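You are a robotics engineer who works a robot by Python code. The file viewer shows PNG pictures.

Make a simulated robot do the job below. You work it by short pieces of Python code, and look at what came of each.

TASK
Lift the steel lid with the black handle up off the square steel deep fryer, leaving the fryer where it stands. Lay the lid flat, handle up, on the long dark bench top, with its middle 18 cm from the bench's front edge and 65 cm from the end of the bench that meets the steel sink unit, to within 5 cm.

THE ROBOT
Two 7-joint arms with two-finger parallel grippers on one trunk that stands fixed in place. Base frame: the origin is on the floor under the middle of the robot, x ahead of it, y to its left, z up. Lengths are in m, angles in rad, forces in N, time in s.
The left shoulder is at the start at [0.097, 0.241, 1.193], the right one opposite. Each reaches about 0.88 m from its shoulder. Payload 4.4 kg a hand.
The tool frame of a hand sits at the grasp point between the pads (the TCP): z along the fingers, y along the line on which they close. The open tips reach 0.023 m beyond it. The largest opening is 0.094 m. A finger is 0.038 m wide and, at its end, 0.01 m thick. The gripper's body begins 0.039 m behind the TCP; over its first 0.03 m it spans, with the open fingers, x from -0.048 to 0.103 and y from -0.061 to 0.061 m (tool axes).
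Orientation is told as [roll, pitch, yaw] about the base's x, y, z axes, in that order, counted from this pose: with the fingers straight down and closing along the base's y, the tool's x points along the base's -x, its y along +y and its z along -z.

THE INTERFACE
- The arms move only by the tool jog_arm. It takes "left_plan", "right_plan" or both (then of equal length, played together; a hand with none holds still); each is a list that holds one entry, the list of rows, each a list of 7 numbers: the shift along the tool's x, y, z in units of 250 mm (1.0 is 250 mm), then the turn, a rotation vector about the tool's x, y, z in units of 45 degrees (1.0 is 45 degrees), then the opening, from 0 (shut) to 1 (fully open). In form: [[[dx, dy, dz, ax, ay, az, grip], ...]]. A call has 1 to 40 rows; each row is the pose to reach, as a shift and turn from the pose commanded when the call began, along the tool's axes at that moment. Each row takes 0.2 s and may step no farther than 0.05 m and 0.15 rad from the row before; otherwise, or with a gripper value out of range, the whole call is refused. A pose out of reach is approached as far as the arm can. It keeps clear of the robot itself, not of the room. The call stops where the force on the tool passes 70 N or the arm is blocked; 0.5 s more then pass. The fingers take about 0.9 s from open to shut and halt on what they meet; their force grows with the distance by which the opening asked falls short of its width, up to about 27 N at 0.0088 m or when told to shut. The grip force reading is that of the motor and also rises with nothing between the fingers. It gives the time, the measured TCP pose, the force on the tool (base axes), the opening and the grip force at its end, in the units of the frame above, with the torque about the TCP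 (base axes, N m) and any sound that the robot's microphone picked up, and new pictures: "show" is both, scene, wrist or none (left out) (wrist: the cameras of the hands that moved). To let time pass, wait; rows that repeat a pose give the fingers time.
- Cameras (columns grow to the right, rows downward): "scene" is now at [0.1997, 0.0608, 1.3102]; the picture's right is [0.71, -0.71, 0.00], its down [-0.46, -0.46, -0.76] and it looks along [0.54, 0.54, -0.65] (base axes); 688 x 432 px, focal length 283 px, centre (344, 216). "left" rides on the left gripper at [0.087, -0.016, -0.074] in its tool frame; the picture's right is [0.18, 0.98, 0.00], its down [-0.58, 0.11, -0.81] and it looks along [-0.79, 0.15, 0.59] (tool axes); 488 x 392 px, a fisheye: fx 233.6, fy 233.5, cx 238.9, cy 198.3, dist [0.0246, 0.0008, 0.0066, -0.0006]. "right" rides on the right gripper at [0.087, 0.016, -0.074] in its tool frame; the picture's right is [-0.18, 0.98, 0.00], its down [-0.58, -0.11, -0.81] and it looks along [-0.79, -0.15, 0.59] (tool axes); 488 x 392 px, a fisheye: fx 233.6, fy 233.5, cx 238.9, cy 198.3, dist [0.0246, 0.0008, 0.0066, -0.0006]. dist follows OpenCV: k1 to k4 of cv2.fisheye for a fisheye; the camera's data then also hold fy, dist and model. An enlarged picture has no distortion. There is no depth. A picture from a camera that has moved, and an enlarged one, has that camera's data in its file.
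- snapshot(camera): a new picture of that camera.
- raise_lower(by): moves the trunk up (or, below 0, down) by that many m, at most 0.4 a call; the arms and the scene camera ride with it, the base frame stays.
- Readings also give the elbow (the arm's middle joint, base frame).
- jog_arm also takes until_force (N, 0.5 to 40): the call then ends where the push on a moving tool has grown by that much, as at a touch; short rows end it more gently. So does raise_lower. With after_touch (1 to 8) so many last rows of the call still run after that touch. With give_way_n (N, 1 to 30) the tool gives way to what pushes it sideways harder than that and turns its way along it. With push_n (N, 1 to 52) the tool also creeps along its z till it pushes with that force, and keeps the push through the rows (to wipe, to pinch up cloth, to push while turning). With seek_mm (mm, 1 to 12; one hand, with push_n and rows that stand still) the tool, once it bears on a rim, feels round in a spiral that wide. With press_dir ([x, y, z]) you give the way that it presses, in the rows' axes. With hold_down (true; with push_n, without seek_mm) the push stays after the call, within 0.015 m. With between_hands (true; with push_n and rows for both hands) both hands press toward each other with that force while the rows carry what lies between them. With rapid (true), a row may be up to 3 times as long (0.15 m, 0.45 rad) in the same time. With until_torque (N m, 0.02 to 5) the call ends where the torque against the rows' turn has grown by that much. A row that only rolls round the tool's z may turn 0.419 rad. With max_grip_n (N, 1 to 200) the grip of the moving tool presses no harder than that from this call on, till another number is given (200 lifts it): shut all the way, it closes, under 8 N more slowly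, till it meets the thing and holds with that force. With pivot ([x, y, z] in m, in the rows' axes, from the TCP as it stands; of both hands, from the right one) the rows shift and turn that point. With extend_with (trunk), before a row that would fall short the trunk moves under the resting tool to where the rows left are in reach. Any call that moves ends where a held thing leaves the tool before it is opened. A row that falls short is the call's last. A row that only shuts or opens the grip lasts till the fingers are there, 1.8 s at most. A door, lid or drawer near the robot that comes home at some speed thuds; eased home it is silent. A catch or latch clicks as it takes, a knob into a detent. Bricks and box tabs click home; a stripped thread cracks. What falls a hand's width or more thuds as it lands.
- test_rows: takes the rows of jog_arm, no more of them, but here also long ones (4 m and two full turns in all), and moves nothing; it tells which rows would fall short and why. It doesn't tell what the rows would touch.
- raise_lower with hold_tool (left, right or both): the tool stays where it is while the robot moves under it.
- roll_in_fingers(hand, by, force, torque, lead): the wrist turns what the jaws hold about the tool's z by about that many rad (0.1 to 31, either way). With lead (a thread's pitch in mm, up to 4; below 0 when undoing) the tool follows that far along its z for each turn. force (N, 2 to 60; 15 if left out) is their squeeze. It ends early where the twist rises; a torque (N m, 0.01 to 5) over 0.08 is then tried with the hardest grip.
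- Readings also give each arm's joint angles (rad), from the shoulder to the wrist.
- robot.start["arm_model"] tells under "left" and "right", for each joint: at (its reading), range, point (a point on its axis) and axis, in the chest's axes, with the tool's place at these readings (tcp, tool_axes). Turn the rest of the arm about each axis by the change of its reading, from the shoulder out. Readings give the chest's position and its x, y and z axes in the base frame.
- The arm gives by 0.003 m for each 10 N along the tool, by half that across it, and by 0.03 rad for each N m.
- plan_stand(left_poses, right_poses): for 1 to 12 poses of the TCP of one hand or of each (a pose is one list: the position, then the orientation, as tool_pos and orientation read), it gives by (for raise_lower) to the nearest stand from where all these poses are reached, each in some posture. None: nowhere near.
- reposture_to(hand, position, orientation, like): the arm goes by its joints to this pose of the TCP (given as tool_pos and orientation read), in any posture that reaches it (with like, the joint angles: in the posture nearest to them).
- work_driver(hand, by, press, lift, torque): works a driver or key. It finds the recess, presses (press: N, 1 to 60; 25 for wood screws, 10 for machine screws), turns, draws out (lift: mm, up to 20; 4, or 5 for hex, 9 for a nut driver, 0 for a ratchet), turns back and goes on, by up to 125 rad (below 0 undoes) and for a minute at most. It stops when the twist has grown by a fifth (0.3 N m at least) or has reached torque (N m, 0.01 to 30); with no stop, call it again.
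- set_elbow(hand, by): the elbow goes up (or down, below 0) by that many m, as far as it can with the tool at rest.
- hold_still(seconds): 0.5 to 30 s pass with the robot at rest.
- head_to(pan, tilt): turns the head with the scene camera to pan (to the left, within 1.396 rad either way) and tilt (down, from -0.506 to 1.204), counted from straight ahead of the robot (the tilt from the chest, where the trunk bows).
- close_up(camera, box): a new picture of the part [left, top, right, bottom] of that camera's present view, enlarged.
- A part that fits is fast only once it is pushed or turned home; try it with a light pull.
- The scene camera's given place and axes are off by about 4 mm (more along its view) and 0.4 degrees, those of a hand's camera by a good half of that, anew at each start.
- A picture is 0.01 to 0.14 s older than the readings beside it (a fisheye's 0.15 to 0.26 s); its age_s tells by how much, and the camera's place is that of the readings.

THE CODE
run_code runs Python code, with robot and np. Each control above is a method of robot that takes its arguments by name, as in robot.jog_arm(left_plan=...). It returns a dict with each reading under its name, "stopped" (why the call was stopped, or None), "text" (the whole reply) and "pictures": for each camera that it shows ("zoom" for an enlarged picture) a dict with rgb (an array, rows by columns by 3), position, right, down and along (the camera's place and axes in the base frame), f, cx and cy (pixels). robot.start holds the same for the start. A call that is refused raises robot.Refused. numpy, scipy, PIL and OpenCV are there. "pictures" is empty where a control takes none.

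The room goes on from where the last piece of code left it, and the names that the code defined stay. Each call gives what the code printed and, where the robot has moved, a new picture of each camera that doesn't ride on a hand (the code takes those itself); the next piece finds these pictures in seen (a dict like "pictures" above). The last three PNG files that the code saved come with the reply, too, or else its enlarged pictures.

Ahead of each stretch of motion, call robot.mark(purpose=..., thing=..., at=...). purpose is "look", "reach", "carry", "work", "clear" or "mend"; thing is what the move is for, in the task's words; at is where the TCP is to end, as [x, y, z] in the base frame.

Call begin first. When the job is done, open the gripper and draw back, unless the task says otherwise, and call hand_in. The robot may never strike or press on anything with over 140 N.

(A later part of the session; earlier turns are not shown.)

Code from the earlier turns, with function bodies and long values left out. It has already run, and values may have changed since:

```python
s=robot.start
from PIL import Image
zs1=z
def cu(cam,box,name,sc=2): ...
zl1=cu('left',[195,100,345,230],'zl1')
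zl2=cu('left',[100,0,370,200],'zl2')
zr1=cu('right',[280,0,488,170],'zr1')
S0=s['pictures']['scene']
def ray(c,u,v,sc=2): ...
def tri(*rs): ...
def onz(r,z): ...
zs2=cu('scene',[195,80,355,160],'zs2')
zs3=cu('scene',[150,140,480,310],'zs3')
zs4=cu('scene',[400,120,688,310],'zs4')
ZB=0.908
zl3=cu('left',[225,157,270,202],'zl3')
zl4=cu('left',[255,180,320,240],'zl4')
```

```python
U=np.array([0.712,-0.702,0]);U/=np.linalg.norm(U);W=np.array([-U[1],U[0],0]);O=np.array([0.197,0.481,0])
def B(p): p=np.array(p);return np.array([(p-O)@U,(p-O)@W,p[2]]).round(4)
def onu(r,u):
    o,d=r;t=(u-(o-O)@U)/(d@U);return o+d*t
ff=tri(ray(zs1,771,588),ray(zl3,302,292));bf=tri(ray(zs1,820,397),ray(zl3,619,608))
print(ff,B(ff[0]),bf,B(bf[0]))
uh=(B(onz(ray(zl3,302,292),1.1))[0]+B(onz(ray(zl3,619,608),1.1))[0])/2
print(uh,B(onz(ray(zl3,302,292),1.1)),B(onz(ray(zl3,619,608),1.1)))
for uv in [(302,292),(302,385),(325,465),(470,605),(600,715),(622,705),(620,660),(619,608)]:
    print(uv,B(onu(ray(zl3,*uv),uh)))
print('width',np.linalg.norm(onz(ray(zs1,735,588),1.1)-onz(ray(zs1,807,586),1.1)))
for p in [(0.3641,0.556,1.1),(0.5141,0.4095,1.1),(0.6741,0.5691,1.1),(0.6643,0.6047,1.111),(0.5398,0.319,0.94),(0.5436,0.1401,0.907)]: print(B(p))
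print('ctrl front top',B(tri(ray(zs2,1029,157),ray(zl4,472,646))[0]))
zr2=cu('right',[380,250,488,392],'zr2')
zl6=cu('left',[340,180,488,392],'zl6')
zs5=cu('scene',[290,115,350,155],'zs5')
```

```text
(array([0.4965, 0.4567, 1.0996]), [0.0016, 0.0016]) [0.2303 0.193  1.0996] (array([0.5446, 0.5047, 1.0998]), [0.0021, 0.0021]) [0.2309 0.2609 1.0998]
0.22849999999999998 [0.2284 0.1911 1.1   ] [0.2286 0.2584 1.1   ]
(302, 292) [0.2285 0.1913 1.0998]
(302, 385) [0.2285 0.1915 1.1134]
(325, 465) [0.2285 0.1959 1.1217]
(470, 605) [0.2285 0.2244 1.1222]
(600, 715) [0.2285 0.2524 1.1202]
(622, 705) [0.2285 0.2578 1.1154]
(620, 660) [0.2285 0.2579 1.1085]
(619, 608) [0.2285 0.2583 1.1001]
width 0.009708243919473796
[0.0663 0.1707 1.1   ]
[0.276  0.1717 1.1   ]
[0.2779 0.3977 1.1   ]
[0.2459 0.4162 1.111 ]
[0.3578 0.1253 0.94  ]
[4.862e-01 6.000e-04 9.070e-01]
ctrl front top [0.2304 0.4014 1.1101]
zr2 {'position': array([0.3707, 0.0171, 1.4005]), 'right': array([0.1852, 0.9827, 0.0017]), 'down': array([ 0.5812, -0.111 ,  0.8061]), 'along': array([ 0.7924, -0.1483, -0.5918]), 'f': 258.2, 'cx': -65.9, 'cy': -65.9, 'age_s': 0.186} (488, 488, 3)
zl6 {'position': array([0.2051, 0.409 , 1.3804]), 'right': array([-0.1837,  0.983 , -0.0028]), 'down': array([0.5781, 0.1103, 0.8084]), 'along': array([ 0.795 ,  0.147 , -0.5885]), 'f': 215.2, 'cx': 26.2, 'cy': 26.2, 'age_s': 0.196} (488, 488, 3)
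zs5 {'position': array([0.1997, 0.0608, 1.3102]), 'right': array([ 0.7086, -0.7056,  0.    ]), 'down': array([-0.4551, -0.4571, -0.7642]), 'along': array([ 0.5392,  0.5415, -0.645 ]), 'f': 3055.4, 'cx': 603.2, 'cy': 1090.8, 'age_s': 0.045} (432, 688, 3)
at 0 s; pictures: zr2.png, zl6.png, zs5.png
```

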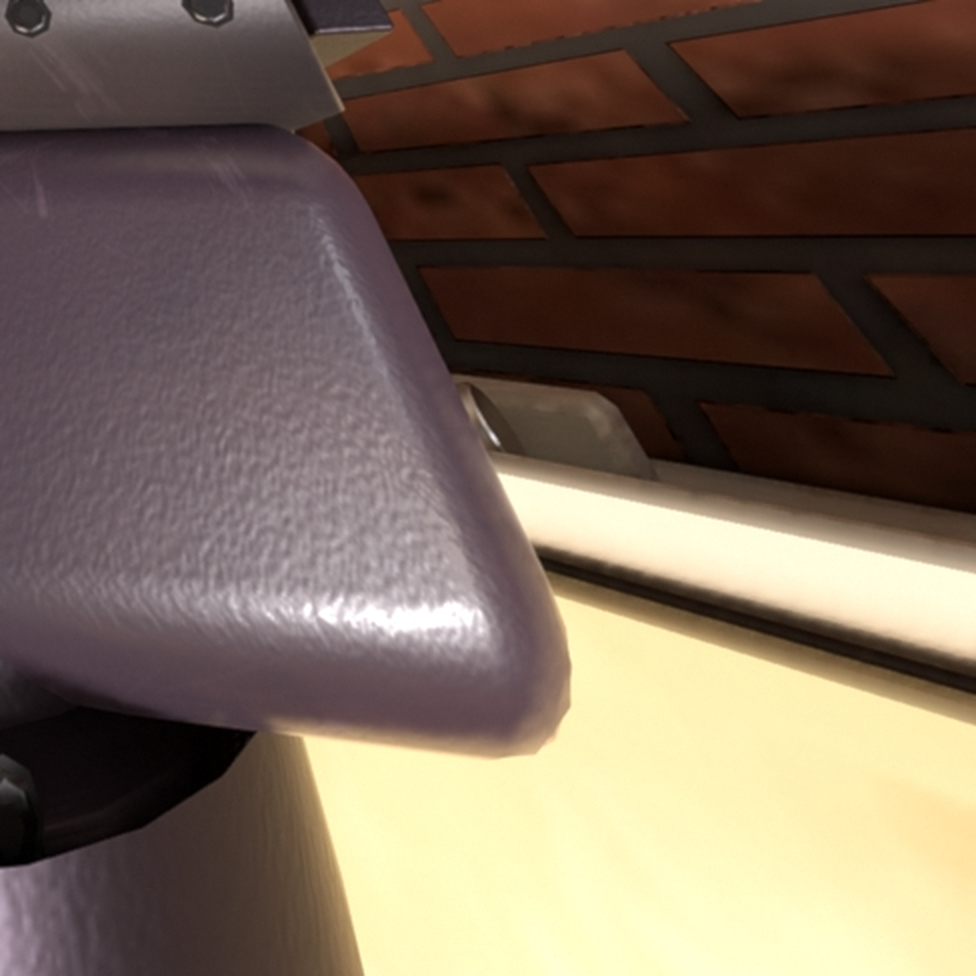

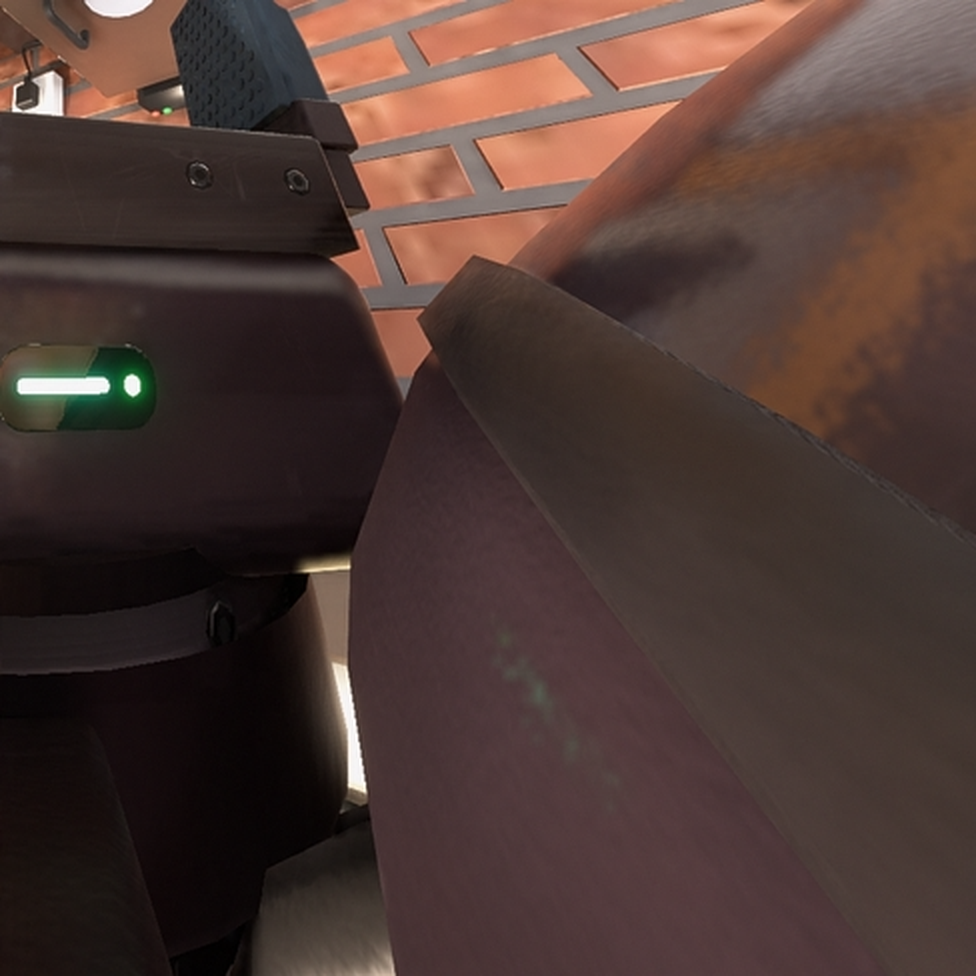

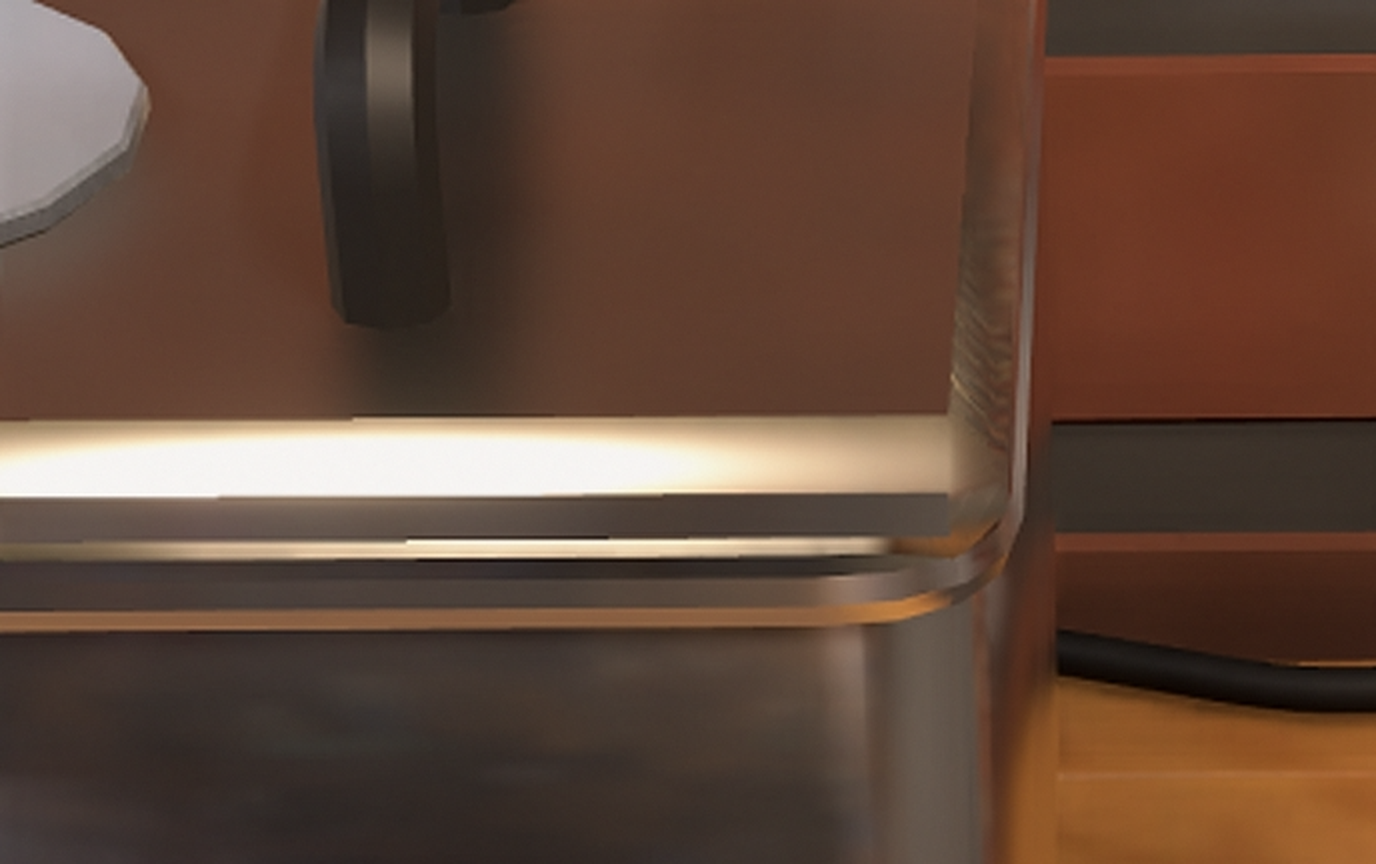

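```python
def onw(r,w):
    o,d=r;t=(w-(o-O)@W)/(d@W);return o+d*t
print(B(onw(ray(zr2,800,485),0.46)),B(onw(ray(zr2,560,388),0.46)),B(onw(ray(zr2,560,388),0.35)))
from scipy.spatial.transform import Rotation as Rot, Slerp
R0=np.diag([-1.,1,-1])
def Rof(o): return Rot.from_euler('xyz',o).as_matrix()@R0
def P(u,w,z): return O+u*U+w*W+np.array([0,0,z])
def rows(p0,o0,poses):
    Ra=Rof(o0);out=[]
    for p,o,g in poses:
        d=Ra.T@(np.array(p)-p0)/0.25
        a=Rot.from_matrix(Ra.T@Rof(o)).as_rotvec()/(np.pi/4)
        out.append([*map(float,d),*map(float,a),float(g)])
    return [out]
yaw=np.arctan2(W[1],W[0]);print(yaw)
p0=np.array(s['left_tool_pos']);o0=np.array(s['left_orientation'])
G=P(0.229,0.247,1.126)
lc=np.array([0.172,0.285])
off=np.array([0.229,0.247])-lc
T=P(0.65+off[0],0.18+off[1],0.908+0.01+0.026)
print(G,T)
print(robot.plan_stand(left_poses=[[*G,0,0,yaw],[*T,0,0,yaw]])['text'])
ps=[(G+[0,0,0.07],[0,0,yaw],.5),(G,[0,0,yaw],.5),(G+[0,0,0.06],[0,0,yaw],0),(P(0.55,0.17,1.18),[0,0,yaw],0),(T+[0,0,0.08],[0,0,yaw],0),(T,[0,0,yaw],0)]
print(robot.test_rows(left_plan=rows(p0,o0,ps))['text'])
print(B(s['right_tool_pos']),B(s['right_elbow']),B(s['left_tool_pos']))
```

```text
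[0.5204 0.46   1.5073] [0.5962 0.46   1.4788] [0.572  0.35   1.4659]
0.7924701812814565
[0.5334844 0.4961079 1.126    ] [0.800144   0.08574019 0.944     ]
by: -0.1
left hand would fall short: row 4, 5, 6 (row 4: joint 2 at its end (1 is at the shoulder); short by 0.077 m and 0.0 rad; another posture of the arm reaches the last pose; with extend_with the robot looks for a place from which the rows are in reach)
[ 0.5234 -0.1574  1.3263] [ 0.7529 -0.3984  1.3838] [0.1084 0.0266 1.3085]
at 0 s; pictures: scene
```

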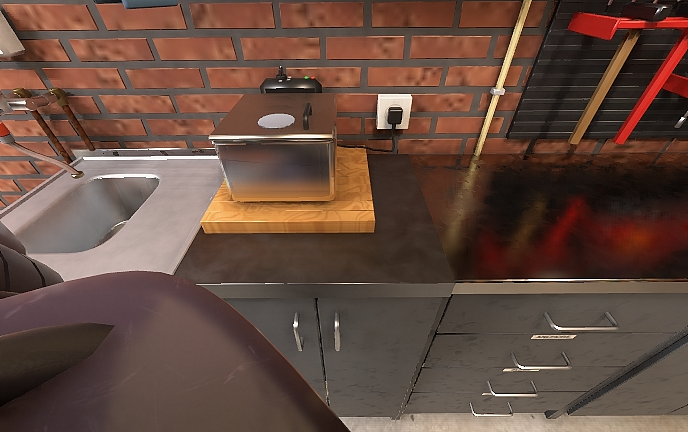

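```python
am=s['arm_model']['left']
CP=np.array(s['chest position']);CA=np.array(s['chest axes']).T
def fk(q,CP=CP,CA=CA,am=am):
    R=np.eye(3);t=np.zeros(3);pts=[]
    for i in range(7):
        p=np.array(am['point'][i]);a=np.array(am['axis'][i]);a=a/np.linalg.norm(a)
        pts.append(CP+CA@(R@p+t))
        Ri=Rot.from_rotvec(a*(q[i]-am['at'][i])).as_matrix()
        t=R@(p-Ri@p)+t;R=R@Ri
    return CP+CA@(R@np.array(am['tcp'])+t),CA@R@np.array(am['tool_axes']).T,np.array(pts)
q0=np.array(s['left_joint angles'])
print(fk(q0))
from scipy.optimize import least_squares
lo,hi=np.array(am['range']).T
def ik(p,o,qs,wq=0.01,**kw):
    Rt=Rof(o)
    def f(q):
        pp,R,_=fk(q,**kw)
        return np.r_[(pp-p)*10,Rot.from_matrix(R@Rt.T).as_rotvec()*2,wq*(q-qs)]
    r=least_squares(f,np.clip(qs,lo+1e-3,hi-1e-3),bounds=(lo,hi))
    return r.x,np.linalg.norm(r.fun[:3])/10,np.linalg.norm(r.fun[3:6])/2
q=q0.copy();pp=p0;oo=o0
for p,o,g in ps:
    for a in np.linspace(0,1,8)[1:]:
        q,e1,e2=ik(pp+(p-pp)*a,oo+(np.array(o)-oo)*a,q)
    pp=p;oo=np.array(o)
    print(q.round(2),round(e1,4),round(e2,3),fk(q)[2][3].round(3))
def tgt(dy):
    o3=off[0]*U+off[1]*W
    return P(0.65,0.18,0.944)+Rot.from_euler('z',dy).apply(o3)
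for dy in [0,-0.4,-0.785,-1.2,-1.571]:
    Tt=tgt(dy)
    ps2=[(G+[0,0,0.07],[0,0,yaw],.5),(G,[0,0,yaw],.5),(G+[0,0,0.05],[0,0,yaw],0),(Tt*0.7+G*0.3+[0,0,0.16],[0,0,yaw+dy*.7],0),(Tt+[0,0,0.06],[0,0,yaw+dy],0),(Tt,[0,0,yaw+dy],0)]
    print(dy,Tt.round(3),robot.test_rows(left_plan=rows(p0,o0,ps2))['text'],robot.plan_stand(left_poses=[[*G,0,0,yaw],[*Tt,0,0,yaw+dy]])['text'])
```

```text
(array([0.29150332, 0.42397394, 1.30773731]), array([[-1.0000825 ,  0.00118399,  0.0033793 ],
       [ 0.00114483,  1.00000326, -0.00108404],
       [-0.0033775 , -0.00110376, -1.00008579]]), array([[0.11244784, 0.170504  , 1.175764  ],
       [0.09613286, 0.24059379, 1.19283547],
       [0.07244184, 0.34717717, 1.21911544],
       [0.03971867, 0.59554214, 1.3025139 ],
       [0.12549668, 0.55715797, 1.36887311],
       [0.29103138, 0.42419597, 1.46978528],
       [0.2911354 , 0.42409033, 1.41475079]]))
[-1.15  2.    1.6   1.66  1.89 -1.68  1.13] 0.0 0.0 [0.201 0.582 1.311]
[-1.15  1.99  1.42  1.73  1.87 -1.49  1.14] 0.0 0.0 [0.198 0.584 1.305]
[-1.07  2.    1.49  1.67  1.9  -1.65  1.13] 0.0 0.0 [0.199 0.582 1.311]
[-1.09  2.57  1.57  1.48  1.92 -1.41  1.51] 0.0419 0.169 [0.372 0.46  1.323]
[-1.15  2.57  1.36  1.68  1.82 -0.79  1.65] 0.1657 0.488 [0.375 0.467 1.303]
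[-1.15  2.57  1.24  1.72  1.78 -0.65  1.67] 0.1922 0.488 [0.375 0.468 1.299]
0 [0.8   0.086 0.944] left hand would fall short: row 4, 5, 6 (row 4: joint 2 at its end (1 is at the shoulder); short by 0.093 m and 0.0 rad; another posture of the arm reaches the last pose; with extend_with the robot looks for a place from which the rows are in reach) by: -0.1
-0.4 [0.773 0.086 0.944] left hand would fall short: row 4, 5, 6 (row 4: joint 2 at its end (1 is at the shoulder); short by 0.077 m and 0.052 rad; another posture of the arm reaches the last pose; with extend_with the robot looks for a place from which the rows are in reach) by: -0.1
-0.785 [0.749 0.096 0.944] left hand would fall short: row 4, 5, 6 (row 4: joint 1, 2 at its end (1 is at the shoulder); short by 0.057 m and 0.087 rad; another posture of the arm reaches the last pose; with extend_with the robot looks for a place from which the rows are in reach) by: -0.1
-1.2 [0.729 0.116 0.944] left hand would fall short: row 4, 5, 6 (row 4: joint 2 at its end (1 is at the shoulder); short by 0.036 m and 0.105 rad; another posture of the arm reaches the last pose; with extend_with the robot looks for a place from which the rows are in reach) by: -0.1
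-1.571 [0.719 0.139 0.944] left hand would fall short: row 4, 5, 6 (row 4: joint 2 at its end (1 is at the shoulder); short by 0.018 m and 0.07 rad; another posture of the arm reaches the last pose; with extend_with the robot looks for a place from which the rows are in reach) by: -0.1
at 0 s; pictures: scene
```

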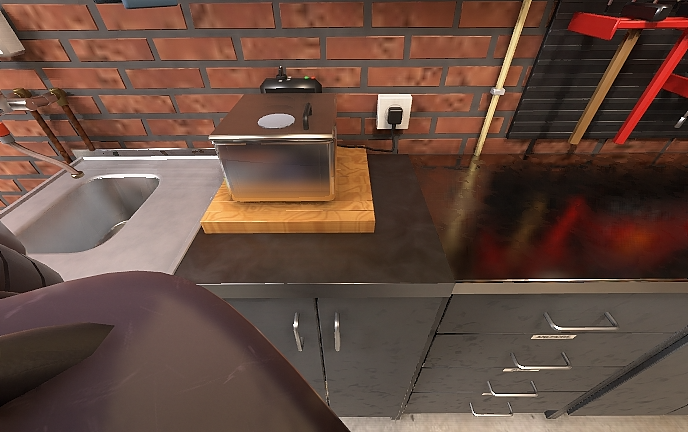

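```python
rng=np.random.default_rng(0)
PG=G+[0,0,0.07]
sols=[]
for i in range(80):
    qs=rng.uniform(lo,hi)
    q,e1,e2=ik(PG,[0,0,yaw],qs,wq=0.003)
    if e1<1e-3 and e2<0.01: sols.append(q)
def follow(q,poses,n=6,**kw):
    pp,oo=poses[0];out=[]
    for p,o in poses[1:]:
        for a in np.linspace(0,1,n)[1:]:
            q,e1,e2=ik(pp+(p-pp)*a,np.array(oo)+(np.array(o)-oo)*a,q,**kw)
        pp=p;oo=np.array(o);out.append((q,e1,e2))
    return out
sols.sort(key=lambda q:(q[4]>0,q[0]))
for q in sols:
    print(q.round(2),'elbow',fk(q)[2][3].round(2),'dist',np.abs(q-q0).max().round(2))
print()
for dy in [0,-0.4,-0.785,-1.571]:
    best=[]
    for i in range(20):
        q,e1,e2=ik(tgt(dy),[0,0,yaw+dy],rng.uniform(lo,hi),wq=0.003)
        if e1<1e-3 and e2<0.01: best.append(q)
    print(dy)
    for q in best[:6]: print('  ',q.round(2),fk(q)[2][3].round(2))
```

```text
[-0.7   2.01  1.12  1.67 -1.19  1.64 -2.02] elbow [0.2  0.58 1.32] dist 3.65
[ 0.09  2.23  0.1   1.71 -0.94  1.4  -2.15] elbow [0.19 0.54 1.4 ] dist 3.41
[ 0.1   2.37 -0.05  1.71 -0.79  1.29 -2.26] elbow [0.19 0.5  1.43] dist 3.3
[ 0.1   2.37 -0.04  1.71 -0.8   1.29 -2.25] elbow [0.19 0.51 1.43] dist 3.3
[ 0.8   1.59 -0.06  1.75 -1.44  2.01 -1.91] elbow [0.24 0.6  1.21] dist 4.02
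[ 0.8   1.59 -0.06  1.75 -1.44  2.01 -1.91] elbow [0.24 0.6  1.21] dist 4.02
[ 0.98  1.77 -0.41  1.76 -1.29  1.8  -1.95] elbow [0.21 0.6  1.27] dist 3.81
[ 1.04  1.79 -0.49  1.77 -1.28  1.78 -1.96] elbow [0.21 0.6  1.28] dist 3.79
[ 1.27  1.83 -0.76  1.78 -1.26  1.74 -1.97] elbow [0.21 0.59 1.29] dist 3.75
[ 1.61  1.85 -1.14  1.79 -1.24  1.7  -1.98] elbow [0.2  0.59 1.3 ] dist 3.71
[ 1.75  1.86 -1.29  1.79 -1.24  1.69 -1.99] elbow [0.2  0.59 1.31] dist 3.7
[ 1.87  1.86 -1.42  1.8  -1.24  1.68 -1.99] elbow [0.2  0.59 1.31] dist 3.69
[ 1.87  0.16  1.42  1.8  -1.67 -2.01 -0.81] elbow [0.51 0.18 1.21] dist 3.97
[ 1.87  0.16  1.42  1.8  -1.67 -2.01 -0.81] elbow [0.51 0.18 1.21] dist 3.97
[ 1.87  0.16  1.42  1.8  -1.67 -2.01 -0.81] elbow [0.51 0.18 1.21] dist 3.97
[ 1.99  0.15  1.54  1.8  -1.76 -1.88 -0.79] elbow [0.51 0.17 1.25] dist 4.05
[ 2.13  0.16  1.69  1.8  -1.85 -1.72 -0.75] elbow [0.49 0.16 1.3 ] dist 4.15
[ 2.17  0.17  1.74  1.8  -1.89 -1.68 -0.74] elbow [0.49 0.15 1.31] dist 4.18
[ 2.21  1.86 -1.78  1.79 -1.24  1.66 -2.  ] elbow [0.2  0.59 1.32] dist 3.93
[ 2.32  1.85 -1.9   1.79 -1.24  1.65 -2.  ] elbow [0.2  0.59 1.32] dist 4.05
[ 2.32  1.85 -1.9   1.79 -1.24  1.65 -2.  ] elbow [0.2  0.59 1.32] dist 4.05
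[ 2.68  0.43  2.3   1.78 -2.42 -1.13 -0.38] elbow [0.39 0.21 1.48] dist 4.71
[ 2.9   0.68  2.54  1.77 -2.86 -0.96 -0.02] elbow [0.32 0.28 1.53] dist 5.16
[-1.15  2.    1.6   1.66  1.89 -1.68  1.13] elbow [0.2  0.58 1.31] dist 0.55
[-0.44  2.02  0.83  1.68  1.98 -1.62  1.11] elbow [0.2  0.58 1.33] dist 1.31
[-0.24  2.05  0.6   1.69  2.02 -1.58  1.09] elbow [0.2  0.57 1.34] dist 1.54
[-0.13  2.07  0.46  1.69  2.05 -1.56  1.08] elbow [0.19 0.57 1.35] dist 1.68
[ 0.05  2.57 -0.19  1.7   2.58 -1.15  0.71] elbow [0.21 0.45 1.47] dist 2.34
[ 0.05  2.57 -0.19  1.7   2.58 -1.15  0.71] elbow [0.21 0.45 1.47] dist 2.34
[ 0.05  2.56 -0.19  1.7   2.58 -1.16  0.71] elbow [0.21 0.45 1.47] dist 2.34
[ 0.08  2.46 -0.12  1.71  2.45 -1.22  0.81] elbow [0.2  0.48 1.45] dist 2.26
[ 0.1   2.37 -0.04  1.71  2.34 -1.29  0.89] elbow [0.19 0.51 1.43] dist 2.19
[ 0.8   1.59 -0.06  1.75  1.71 -2.01  1.23] elbow [0.24 0.6  1.21] dist 2.2
[ 0.8   1.59 -0.06  1.75  1.71 -2.01  1.23] elbow [0.24 0.6  1.21] dist 2.2
[ 0.8   1.59 -0.06  1.75  1.71 -2.01  1.23] elbow [0.24 0.6  1.21] dist 2.2
[ 0.8   1.59 -0.06  1.75  1.71 -2.01  1.23] elbow [0.24 0.6  1.21] dist 2.2
[ 0.8   1.59 -0.06  1.75  1.71 -2.01  1.23] elbow [0.24 0.6  1.21] dist 2.2
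[ 0.8   1.59 -0.06  1.75  1.71 -2.01  1.23] elbow [0.24 0.6  1.21] dist 2.2
[ 0.8   1.59 -0.06  1.75  1.71 -2.01  1.23] elbow [0.24 0.6  1.21] dist 2.2
[ 0.8   1.59 -0.06  1.75  1.71 -2.01  1.23] elbow [0.24 0.6  1.21] dist 2.2
[ 1.42  1.84 -0.93  1.78  1.89 -1.72  1.16] elbow [0.21 0.59 1.3 ] dist 3.08
[ 1.69  1.85 -1.23  1.79  1.9  -1.69  1.16] elbow [0.2  0.59 1.31] dist 3.37
[1.87 0.16 1.42 1.8  1.47 2.01 2.33] elbow [0.51 0.18 1.21] dist 4.02
[1.87 0.16 1.42 1.8  1.47 2.01 2.33] elbow [0.51 0.18 1.21] dist 4.02
[1.87 0.16 1.42 1.8  1.47 2.01 2.33] elbow [0.51 0.18 1.21] dist 4.02
[1.87 0.16 1.42 1.8  1.47 2.01 2.33] elbow [0.51 0.18 1.21] dist 4.02
[ 1.92  1.86 -1.47  1.8   1.9  -1.68  1.15] elbow [0.2  0.59 1.31] dist 3.62
[2.04 0.15 1.6  1.8  1.35 1.82 2.37] elbow [0.5  0.16 1.27] dist 3.83
[2.05 0.15 1.61 1.8  1.34 1.81 2.37] elbow [0.5  0.16 1.27] dist 3.82
[2.11 0.16 1.67 1.8  1.3  1.74 2.39] elbow [0.5  0.16 1.29] dist 3.75
[ 2.11  1.86 -1.68  1.8   1.9  -1.66  1.15] elbow [0.2  0.59 1.32] dist 3.82
[ 2.52  1.85 -2.12  1.79  1.9  -1.63  1.14] elbow [0.2  0.58 1.33] dist 4.26
[ 2.62  1.84 -2.23  1.78  1.9  -1.62  1.13] elbow [0.2  0.58 1.33] dist 4.38
[2.84 0.6  2.47 1.77 0.43 0.99 3.  ] elbow [0.34 0.26 1.52] dist 4.0
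[2.84 0.6  2.47 1.77 0.43 0.99 3.  ] elbow [0.34 0.26 1.52] dist 4.0

0
   [ 1.79  0.52 -1.67  0.84 -1.28  1.3  -1.7 ] [0.51 0.26 1.19]
   [ 1.76 -0.28  1.61  0.84 -1.3  -1.55  0.59] [0.46 0.05 1.12]
   [ 1.6  -0.25  1.17  0.84  2.19  1.7  -2.48] [0.45 0.07 1.08]
   [ 1.36  0.1   0.02  0.82  0.19 -1.87  1.1 ] [0.48 0.18 1.03]
   [ 1.36  0.14 -0.08  0.83 -2.84  1.87 -2.  ] [0.48 0.19 1.03]
   [ 1.37  0.03  0.19  0.82 -0.   -1.88  1.02] [0.47 0.16 1.03]
-0.4
   [ 1.27 -0.01  0.18  1.02 -0.03 -1.98  0.61] [0.45 0.16 1.  ]
   [ 1.49  0.53 -0.99  1.03 -1.89  1.61 -2.  ] [0.5 0.3 1.1]
   [ 1.31 -0.13  0.44  1.02  2.81  1.96 -2.68] [0.44 0.12 1.  ]
   [ 1.86  0.59 -1.81  1.03  1.94 -1.2   1.13] [0.51 0.28 1.22]
   [ 1.3   0.28 -0.36  1.02  0.62 -1.89  0.93] [0.47 0.24 1.02]
   [ 1.35  0.39 -0.6   1.02  0.87 -1.8   1.03] [0.48 0.27 1.05]
-0.785
   [ 1.37 -0.33  0.81  1.18 -0.74 -1.92 -0.17] [0.42 0.06 1.01]
   [ 1.94  0.65 -1.95  1.19  2.02 -1.1   0.79] [0.51 0.3  1.25]
   [ 1.58  0.66 -1.26  1.19 -1.67  1.47 -2.28] [0.5  0.33 1.14]
   [ 1.34 -0.31  0.75  1.18  2.46  1.94  3.  ] [0.42 0.07 1.01]
   [ 2.2  -0.24  2.57  1.18  1.19  1.13  2.8 ] [0.44 0.01 1.24]
   [ 1.7   0.68 -1.51  1.19 -1.48  1.34 -2.28] [0.5  0.33 1.18]
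-1.571
   [ 2.24 -0.25  2.57  1.37  1.26  1.1   1.84] [0.43 0.01 1.25]
   [ 1.59  0.82 -1.36  1.39  1.54 -1.4   0.12] [0.48 0.39 1.16]
   [ 2.07  0.73 -2.19  1.38  2.16 -0.92 -0.03] [0.49 0.32 1.3 ]
   [ 1.13  0.42 -0.37  1.37  0.72 -2.01 -0.16] [0.44 0.31 0.98]
   [ 1.36 -0.4   0.95  1.38 -0.89 -1.92 -1.15] [0.4  0.04 1.01]
   [ 1.13  0.42 -0.37  1.37  0.72 -2.01 -0.16] [0.44 0.31 0.98]
at 0 s; pictures: none, as the robot has not moved
```

```python
def show(PGx,qs):
    q1,e1,e2=ik(PGx,[0,0,yaw],np.array(qs),wq=0.003)
    print('q1',q1.round(2),e1,e2)
    for a in np.linspace(0,1,11):
        p,R,pts=fk(q0+(q1-q0)*a)
        print(round(a,1),'tcp',B(p).round(3),'wrist',B(pts[5]).round(3),'elbow',B(pts[3]).round(3),'tilt',round(np.degrees(np.arccos(min(1,-R[2,2]))),1))
    return q1
qa=show(P(0.229,0.235,1.20),[1.42,1.84,-0.93,1.78,1.89,-1.72,1.16])
qb=show(P(0.229,0.235,1.20),[1.0,1.79,-0.45,1.77,1.86,-1.78,1.18])
qc=show(P(0.229,0.235,1.20),[0.6,1.85,-0.05,1.77,1.86,-1.78,1.18])
zl7=cu('left',[0,300,100,392],'zl7')
zs6=cu('scene',[0,0,220,140],'zs6')
```

```text
q1 [ 1.42  1.86 -0.92  1.82  1.91 -1.72  1.19] 2.3846709589576805e-08 8.815216150192643e-08
0.0 tcp [0.107 0.026 1.308] wrist [0.107 0.026 1.47 ] elbow [-0.192 -0.029  1.302] tilt 0.0
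0.1 tcp [0.119 0.051 1.285] wrist [0.109 0.06  1.447] elbow [-0.185 -0.008  1.275] tilt 4.8
0.2 tcp [0.138 0.074 1.264] wrist [0.122 0.091 1.424] elbow [-0.171  0.015  1.255] tilt 8.3
0.3 tcp [0.161 0.095 1.245] wrist [0.143 0.117 1.404] elbow [-0.153  0.036  1.243] tilt 10.3
0.4 tcp [0.186 0.114 1.23 ] wrist [0.168 0.139 1.388] elbow [-0.134  0.054  1.239] tilt 11.0
0.5 tcp [0.209 0.132 1.218] wrist [0.193 0.157 1.377] elbow [-0.115  0.069  1.242] tilt 10.4
0.6 tcp [0.228 0.15  1.209] wrist [0.215 0.172 1.369] elbow [-0.098  0.08   1.251] tilt 9.0
0.7 tcp [0.24  0.169 1.204] wrist [0.231 0.187 1.365] elbow [-0.085  0.086  1.263] tilt 6.9
0.8 tcp [0.244 0.19  1.202] wrist [0.239 0.202 1.363] elbow [-0.077  0.088  1.277] tilt 4.5
0.9 tcp [0.241 0.212 1.201] wrist [0.238 0.218 1.363] elbow [-0.074  0.086  1.29 ] tilt 2.0
1.0 tcp [0.229 0.235 1.2  ] wrist [0.229 0.235 1.362] elbow [-0.076  0.081  1.3  ] tilt 0.0
q1 [ 1.    1.81 -0.44  1.8   1.88 -1.78  1.21] 2.2337405019329107e-08 8.167384434841017e-08
0.0 tcp [0.107 0.026 1.308] wrist [0.107 0.026 1.47 ] elbow [-0.192 -0.029  1.302] tilt 0.0
0.1 tcp [0.116 0.05  1.29 ] wrist [0.107 0.058 1.451] elbow [-0.187 -0.011  1.279] tilt 4.0
0.2 tcp [0.129 0.074 1.272] wrist [0.114 0.087 1.432] elbow [-0.176  0.007  1.261] tilt 7.1
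0.3 tcp [0.147 0.095 1.255] wrist [0.128 0.113 1.415] elbow [-0.163  0.026  1.248] tilt 9.0
0.4 tcp [0.166 0.116 1.24 ] wrist [0.147 0.136 1.399] elbow [-0.147  0.042  1.24 ] tilt 9.9
0.5 tcp [0.186 0.135 1.227] wrist [0.167 0.157 1.386] elbow [-0.13   0.058  1.238] tilt 9.9
0.6 tcp [0.203 0.154 1.216] wrist [0.188 0.174 1.376] elbow [-0.114  0.07   1.241] tilt 9.0
0.7 tcp [0.218 0.173 1.209] wrist [0.205 0.19  1.369] elbow [-0.1    0.079  1.248] tilt 7.3
0.8 tcp [0.228 0.193 1.204] wrist [0.219 0.205 1.365] elbow [-0.088  0.085  1.257] tilt 5.1
0.9 tcp [0.232 0.214 1.201] wrist [0.227 0.22  1.363] elbow [-0.08   0.088  1.268] tilt 2.6
1.0 tcp [0.229 0.235 1.2  ] wrist [0.229 0.235 1.362] elbow [-0.075  0.088  1.28 ] tilt 0.0
q1 [ 0.81  1.7  -0.16  1.79  1.81 -1.9   1.24] 3.405348237809733e-07 1.5676654093187544e-06
0.0 tcp [0.107 0.026 1.308] wrist [0.107 0.026 1.47 ] elbow [-0.192 -0.029  1.302] tilt 0.0
0.1 tcp [0.11  0.05  1.293] wrist [0.102 0.055 1.455] elbow [-0.19  -0.015  1.28 ] tilt 3.3
0.2 tcp [0.117 0.074 1.278] wrist [0.103 0.083 1.439] elbow [-0.183  0.     1.26 ] tilt 5.9
0.3 tcp [0.128 0.098 1.262] wrist [0.11  0.11  1.423] elbow [-0.172  0.016  1.244] tilt 7.7
0.4 tcp [0.142 0.12  1.247] wrist [0.122 0.135 1.407] elbow [-0.159  0.032  1.232] tilt 8.8
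0.5 tcp [0.158 0.141 1.234] wrist [0.139 0.157 1.394] elbow [-0.144  0.048  1.225] tilt 9.0
0.6 tcp [0.176 0.161 1.222] wrist [0.157 0.176 1.382] elbow [-0.128  0.062  1.221] tilt 8.5
0.7 tcp [0.192 0.18  1.213] wrist [0.177 0.194 1.374] elbow [-0.112  0.075  1.222] tilt 7.2
0.8 tcp [0.208 0.198 1.206] wrist [0.197 0.209 1.367] elbow [-0.096  0.086  1.227] tilt 5.3
0.9 tcp [0.22  0.217 1.202] wrist [0.214 0.222 1.364] elbow [-0.082  0.095  1.234] tilt 2.8
1.0 tcp [0.229 0.235 1.2  ] wrist [0.229 0.235 1.362] elbow [-0.069  0.101  1.244] tilt 0.0
zl7 {'position': array([0.2051, 0.409 , 1.3804]), 'right': array([-0.1837,  0.983 , -0.0028]), 'down': array([0.5781, 0.1103, 0.8084]), 'along': array([ 0.795 ,  0.147 , -0.5885]), 'f': 301.4, 'cx': 646.1, 'cy': -158.5, 'age_s': 0.196} (488, 488, 3)
zs6 {'position': array([0.1997, 0.0608, 1.3102]), 'right': array([ 0.7086, -0.7056,  0.    ]), 'down': array([-0.4551, -0.4571, -0.7642]), 'along': array([ 0.5392,  0.5415, -0.645 ]), 'f': 873.0, 'cx': 1061.5, 'cy': 666.5, 'age_s': 0.045} (432, 688, 3)
at 0 s; pictures: zl7.png, zs6.png
```

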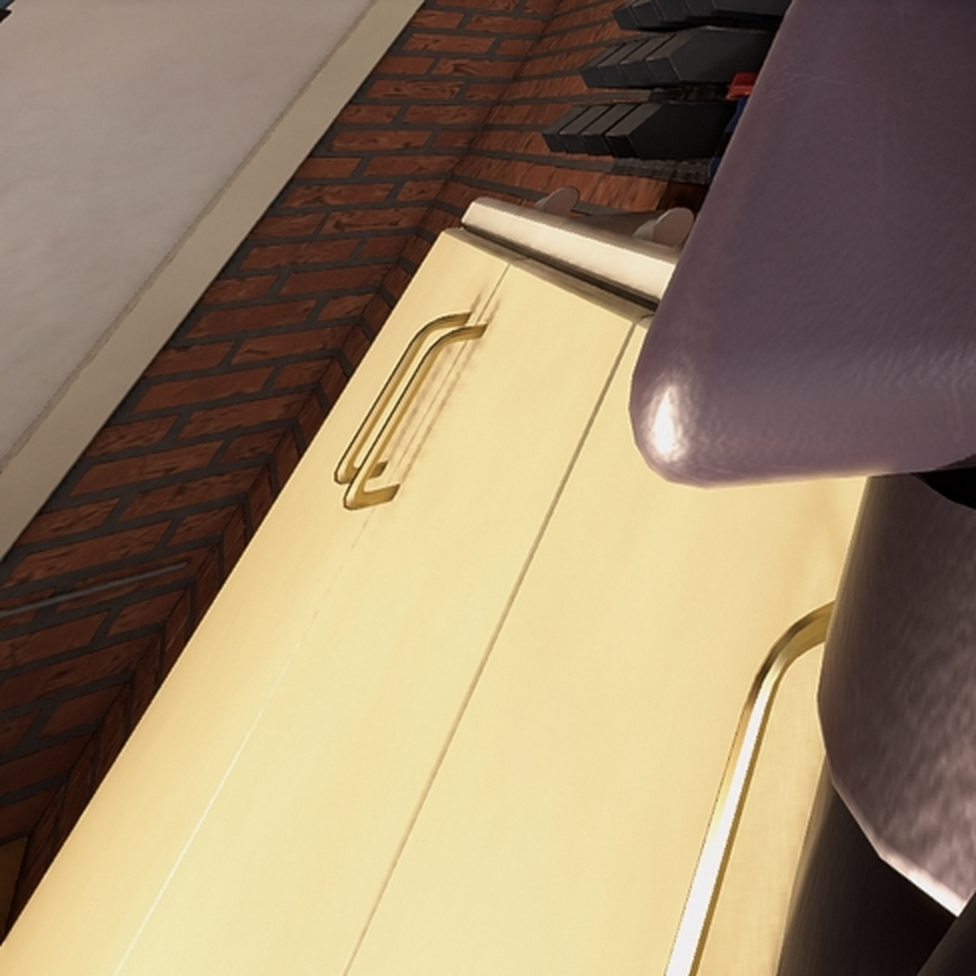

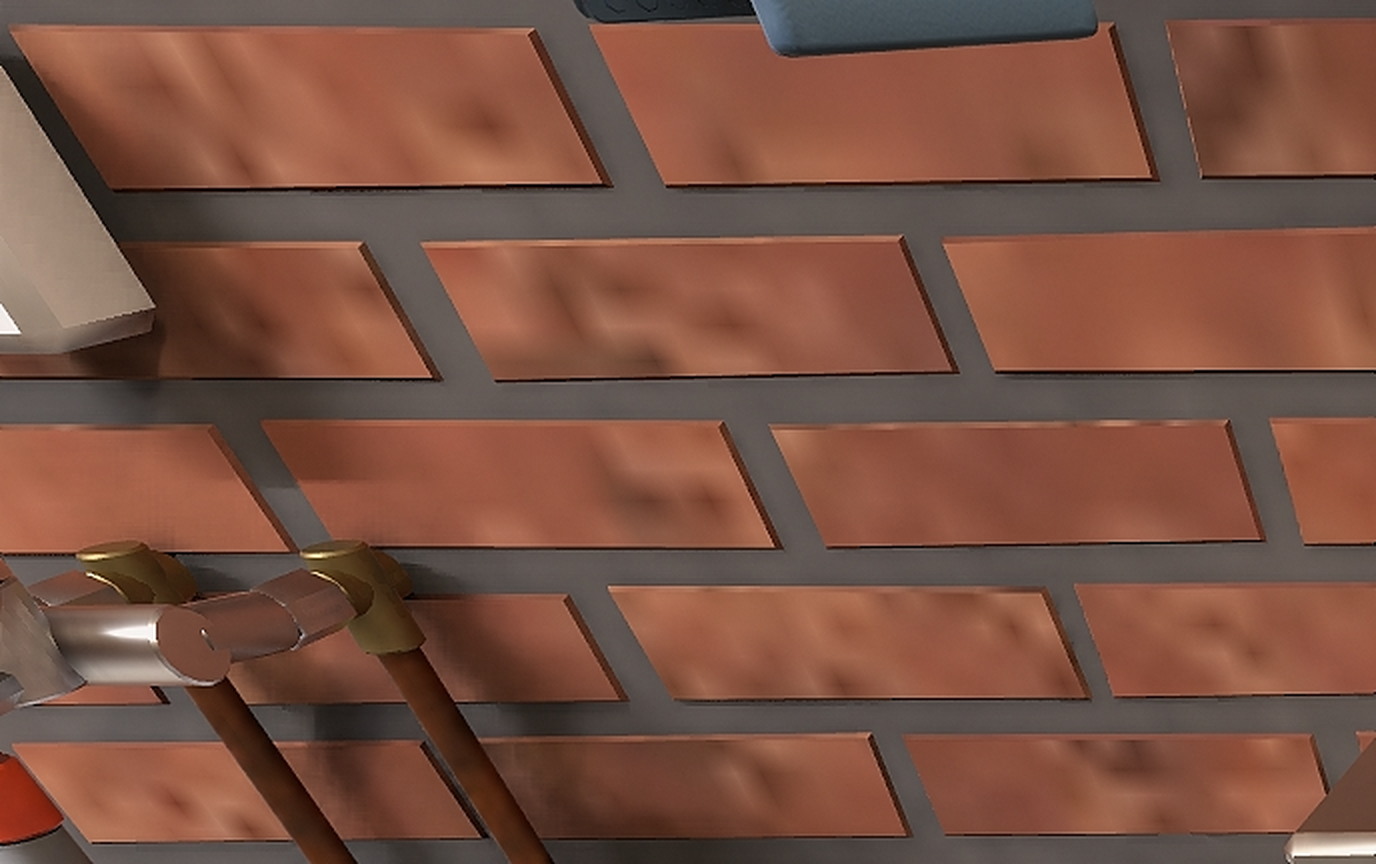

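```python
def wz(r1,r2):
    (o1,d1),(o2,d2)=r1,r2
    a1=np.array([(o1-O)@W,o1[2]]);a2=np.array([(o2-O)@W,o2[2]])
    e1=np.array([d1@W,d1[2]]);e2=np.array([d2@W,d2[2]])
    t=np.linalg.solve(np.c_[e1,-e2],a2-a1)
    return (a1+t[0]*e1).round(3),(a1.round(3),round(e1[1]/e1[0],3)),(a2.round(3),round(e2[1]/e2[0],3)),B(o1+d1*t[0]),B(o2+d2*t[1])
print(wz(ray(zl7,670,255),ray(zr2,900,545)))
print(wz(ray(zl7,490,200),ray(zr2,550,465)))
print(wz(ray(zl7,655,303),ray(zr2,900,660)))
print(wz(ray(zl7,640,320),ray(zr2,900,698)))
```

```text
(array([0.275, 1.49 ]), (array([-0.046,  1.38 ]), np.float64(0.34)), (array([-0.208,  1.4  ]), np.float64(0.184)), array([1.0359, 0.2753, 1.4896]), array([0.4871, 0.2753, 1.4896]))
(array([0.254, 1.483]), (array([-0.046,  1.38 ]), np.float64(0.341)), (array([-0.208,  1.4  ]), np.float64(0.178)), array([1.7913, 0.2543, 1.4827]), array([0.5695, 0.2543, 1.4827]))
(array([0.267, 1.518]), (array([-0.046,  1.38 ]), np.float64(0.441)), (array([-0.208,  1.4  ]), np.float64(0.248)), array([0.9955, 0.2671, 1.5183]), array([0.5053, 0.2671, 1.5183]))
(array([0.251, 1.524]), (array([-0.046,  1.38 ]), np.float64(0.483)), (array([-0.208,  1.4  ]), np.float64(0.268)), array([0.9652, 0.2514, 1.5237]), array([0.5093, 0.2514, 1.5237]))
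at 0 s; pictures: none, as the robot has not moved
```

```python
PG=P(0.229,0.24,1.20)
q1,_,_=ik(PG,[0,0,yaw],np.array([1.35,1.84,-0.86,1.8,1.9,-1.73,1.19]),wq=0.003)
robot.mark(purpose='reach',thing='black handle of the steel lid',at=[float(x) for x in G])
r=robot.reposture_to(hand='left',position=[float(x) for x in PG],orientation=[0,0,float(yaw)],like=[float(x) for x in q1])
print(r['text'])
last=r
def snap(cam,name):
    c=robot.snapshot(camera=cam)['pictures'][cam]
    h,w=c['rgb'].shape[:2]
    Image.fromarray(c['rgb']).resize((w*2,h*2),Image.LANCZOS).save(name+'.png');return c
l1=snap('left','l1')
zl8=cu('left',[150,20,350,200],'zl8')
```

```text
t: 7.2
left_tool_pos: [0.5287, 0.4917, 1.1999]
left_orientation: [0.001, -0.003, 0.793]
left_wrist_force: [-0.2, -0.3, 0.3]
left_wrist_torque: [0.0, -0.03, 0.01]
left_grip_width: 0.0941
left_finger_force: 0.0
left_joint angles: [1.306, 1.845, -0.801, 1.805, 1.899, -1.731, 1.189]
left_elbow: [0.2023, 0.5907, 1.3015]
right_tool_pos: [0.4592, 0.0013, 1.3264]
right_orientation: [0.001, 0.0, 0.001]
right_wrist_force: [-0.2, 0.2, 0.1]
right_wrist_torque: [0.01, -0.03, 0.0]
right_grip_width: 0.0939
right_finger_force: 0.0
right_joint angles: [2.201, 0.829, -1.047, 1.834, -0.991, 1.829, -1.504]
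right_elbow: [0.4565, -0.3288, 1.3829]
trunk travel left (down, up): [-0.189, 0.199]
chest position: [0.0932, 0.0, 1.182]
chest axes: [[0.9696, 0.0, -0.2448], [0.0, 1.0, 0.0001], [0.2448, -0.0001, 0.9696]]
head pan, tilt: [0.787, 0.702]
zl8 {'position': array([0.4796, 0.4169, 1.2733]), 'right': array([-0.8309,  0.5565,  0.0019]), 'down': array([0.3301, 0.4902, 0.8067]), 'along': array([ 0.448 ,  0.671 , -0.5909]), 'f': 430.3, 'cx': 212.6, 'cy': 463.1, 'age_s': 0.175} (488, 488, 3)
at 7 s; pictures: scene, l1.png, zl8.png
```

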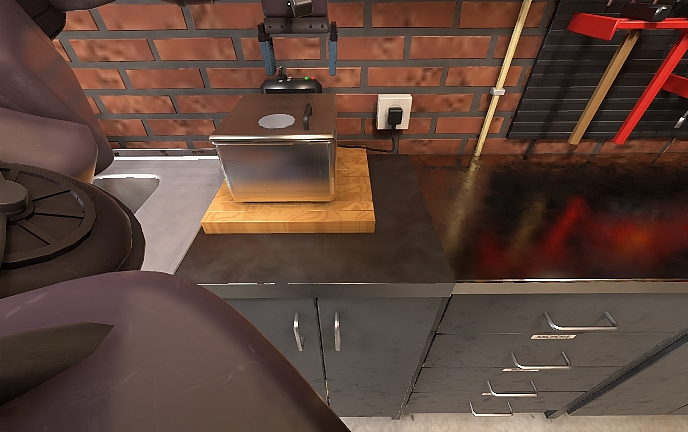

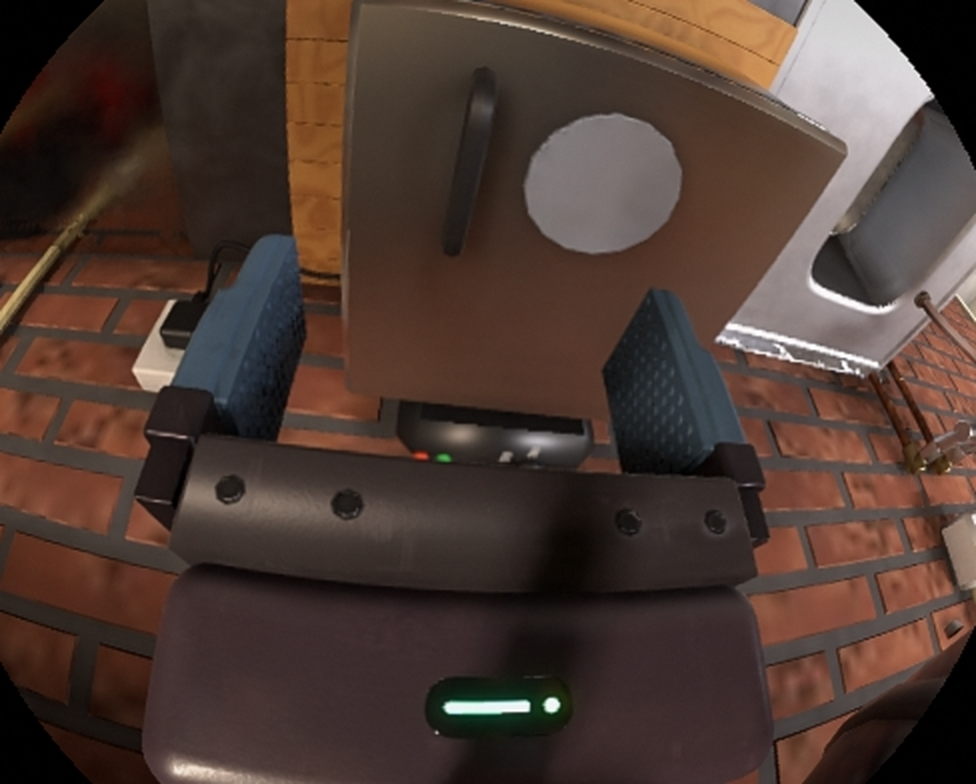

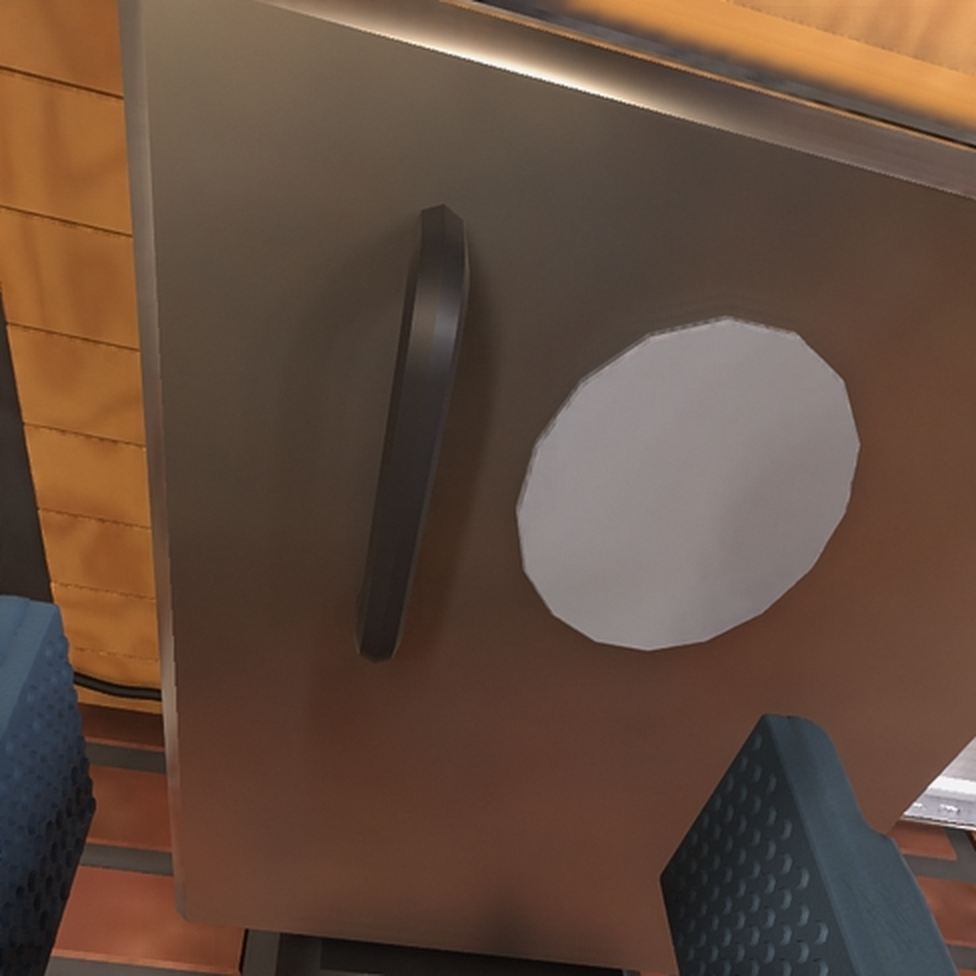

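```python
import cv2
def proj(c,p,sc=2):
    d=np.array(p)-c['position'];z=d@c['along']
    return np.array([c['cx']+c['f']*(d@c['right'])/z,c['cy']+c['f']*(d@c['down'])/z])*sc
def disc(c,seed):
    im=c['rgb'].astype(int)
    m=((im[...,2]>im[...,0]-25)&(im[...,2]>105)).astype(np.uint8)
    n,lab=cv2.connectedComponents(m)
    mm=(lab==lab[seed[1]//2,seed[0]//2]).astype(np.uint8)
    return max(cv2.findContours(mm,cv2.RETR_EXTERNAL,cv2.CHAIN_APPROX_NONE)[0],key=len)[:,0,:]+0.5
for z in [1.098,1.1,1.102,1.104,1.106]:
    out=[]
    for c,seed in [(zl8,(690,480)),(zl1,(487,519)),(zs1,(374,476))]:
        pts=np.array([B(onz(ray(c,u,v,1),z))[:2] for u,v in disc(c,seed)])
        A=np.c_[2*pts,np.ones(len(pts))];x=np.linalg.lstsq(A,(pts**2).sum(1),rcond=None)[0]
        out.append((x[:2].round(4),round(np.sqrt(x[2]+x[:2]@x[:2]),4)))
    print(z,out)
for uv,z in [((442,228),1.1),((432,350),1.122),((410,480),1.122),((383,620),1.122),((377,662),1.123)]:
    print(uv,B(onz(ray(zl8,*uv),z)))
for uv in [(300,14),(700,120),(970,197),(140,20),(170,600),(188,918),(500,945)]:
    print('edge',uv,B(onz(ray(zl8,*uv),1.1)))
p1=np.array(last['left_tool_pos']);o1=np.array(last['left_orientation'])
ps=[(G,[0,0,yaw],.5),(G+[0,0,0.05],[0,0,yaw],0),(P(0.4,0.2,1.18),[0,0,yaw],0),(P(0.55,0.17,1.17),[0,0,yaw],0),(P(0.65,0.15,1.11),[0,0,yaw],0),(T+[0,0,0.06],[0,0,yaw],0),(T-[0,0,0.01],[0,0,yaw],0)]
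print(robot.test_rows(left_plan=rows(p1,o1,ps))['text'])
zs7=cu('scene',[240,10,360,140],'zs7')
zl9=cu('left',[160,170,320,240],'zl9')
```

```text
1.098 [(array([0.176 , 0.2342]), np.float64(0.0336)), (array([0.1723, 0.2302]), np.float64(0.0338)), (array([0.1686, 0.2415]), np.float64(0.0353))]
1.1 [(array([0.1768, 0.2332]), np.float64(0.0332)), (array([0.1715, 0.2282]), np.float64(0.0335)), (array([0.1698, 0.2364]), np.float64(0.0349))]
1.102 [(array([0.1776, 0.2323]), np.float64(0.0328)), (array([0.1706, 0.2263]), np.float64(0.0333)), (array([0.171 , 0.2313]), np.float64(0.0346))]
1.104 [(array([0.1784, 0.2314]), np.float64(0.0324)), (array([0.1698, 0.2243]), np.float64(0.033)), (array([0.1722, 0.2262]), np.float64(0.0343))]
1.106 [(array([0.1792, 0.2304]), np.float64(0.032)), (array([0.169 , 0.2224]), np.float64(0.0328)), (array([0.1734, 0.2212]), np.float64(0.0339))]
(442, 228) [0.2347 0.1969 1.1   ]
(432, 350) [0.2347 0.2065 1.122 ]
(410, 480) [0.2345 0.2269 1.122 ]
(383, 620) [0.235  0.2553 1.122 ]
(377, 662) [0.2349 0.2647 1.123 ]
edge (300, 14) [0.259  0.1771 1.1   ]
edge (700, 120) [0.1995 0.177  1.1   ]
edge (970, 197) [0.1535 0.1775 1.1   ]
edge (140, 20) [0.281  0.1819 1.1   ]
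edge (170, 600) [0.2812 0.274  1.1   ]
edge (188, 918) [0.2808 0.3953 1.1   ]
edge (500, 945) [0.1737 0.3913 1.1   ]
every row is in reach
zs7 {'position': array([0.199 , 0.0607, 1.311 ]), 'right': array([ 0.7085, -0.7057,  0.    ]), 'down': array([-0.4552, -0.4569, -0.7642]), 'along': array([ 0.5393,  0.5414, -0.645 ]), 'f': 940.1, 'cx': 490.2, 'cy': 684.6, 'age_s': 0.023} (432, 688, 3)
zl9 {'position': array([0.4796, 0.4169, 1.2733]), 'right': array([-0.8309,  0.5565,  0.0019]), 'down': array([0.3301, 0.4902, 0.8067]), 'along': array([ 0.448 ,  0.671 , -0.5909]), 'f': 679.6, 'cx': 240.1, 'cy': 223.2, 'age_s': 0.175} (488, 488, 3)
at 7 s; pictures: scene, zs7.png, zl9.png
```

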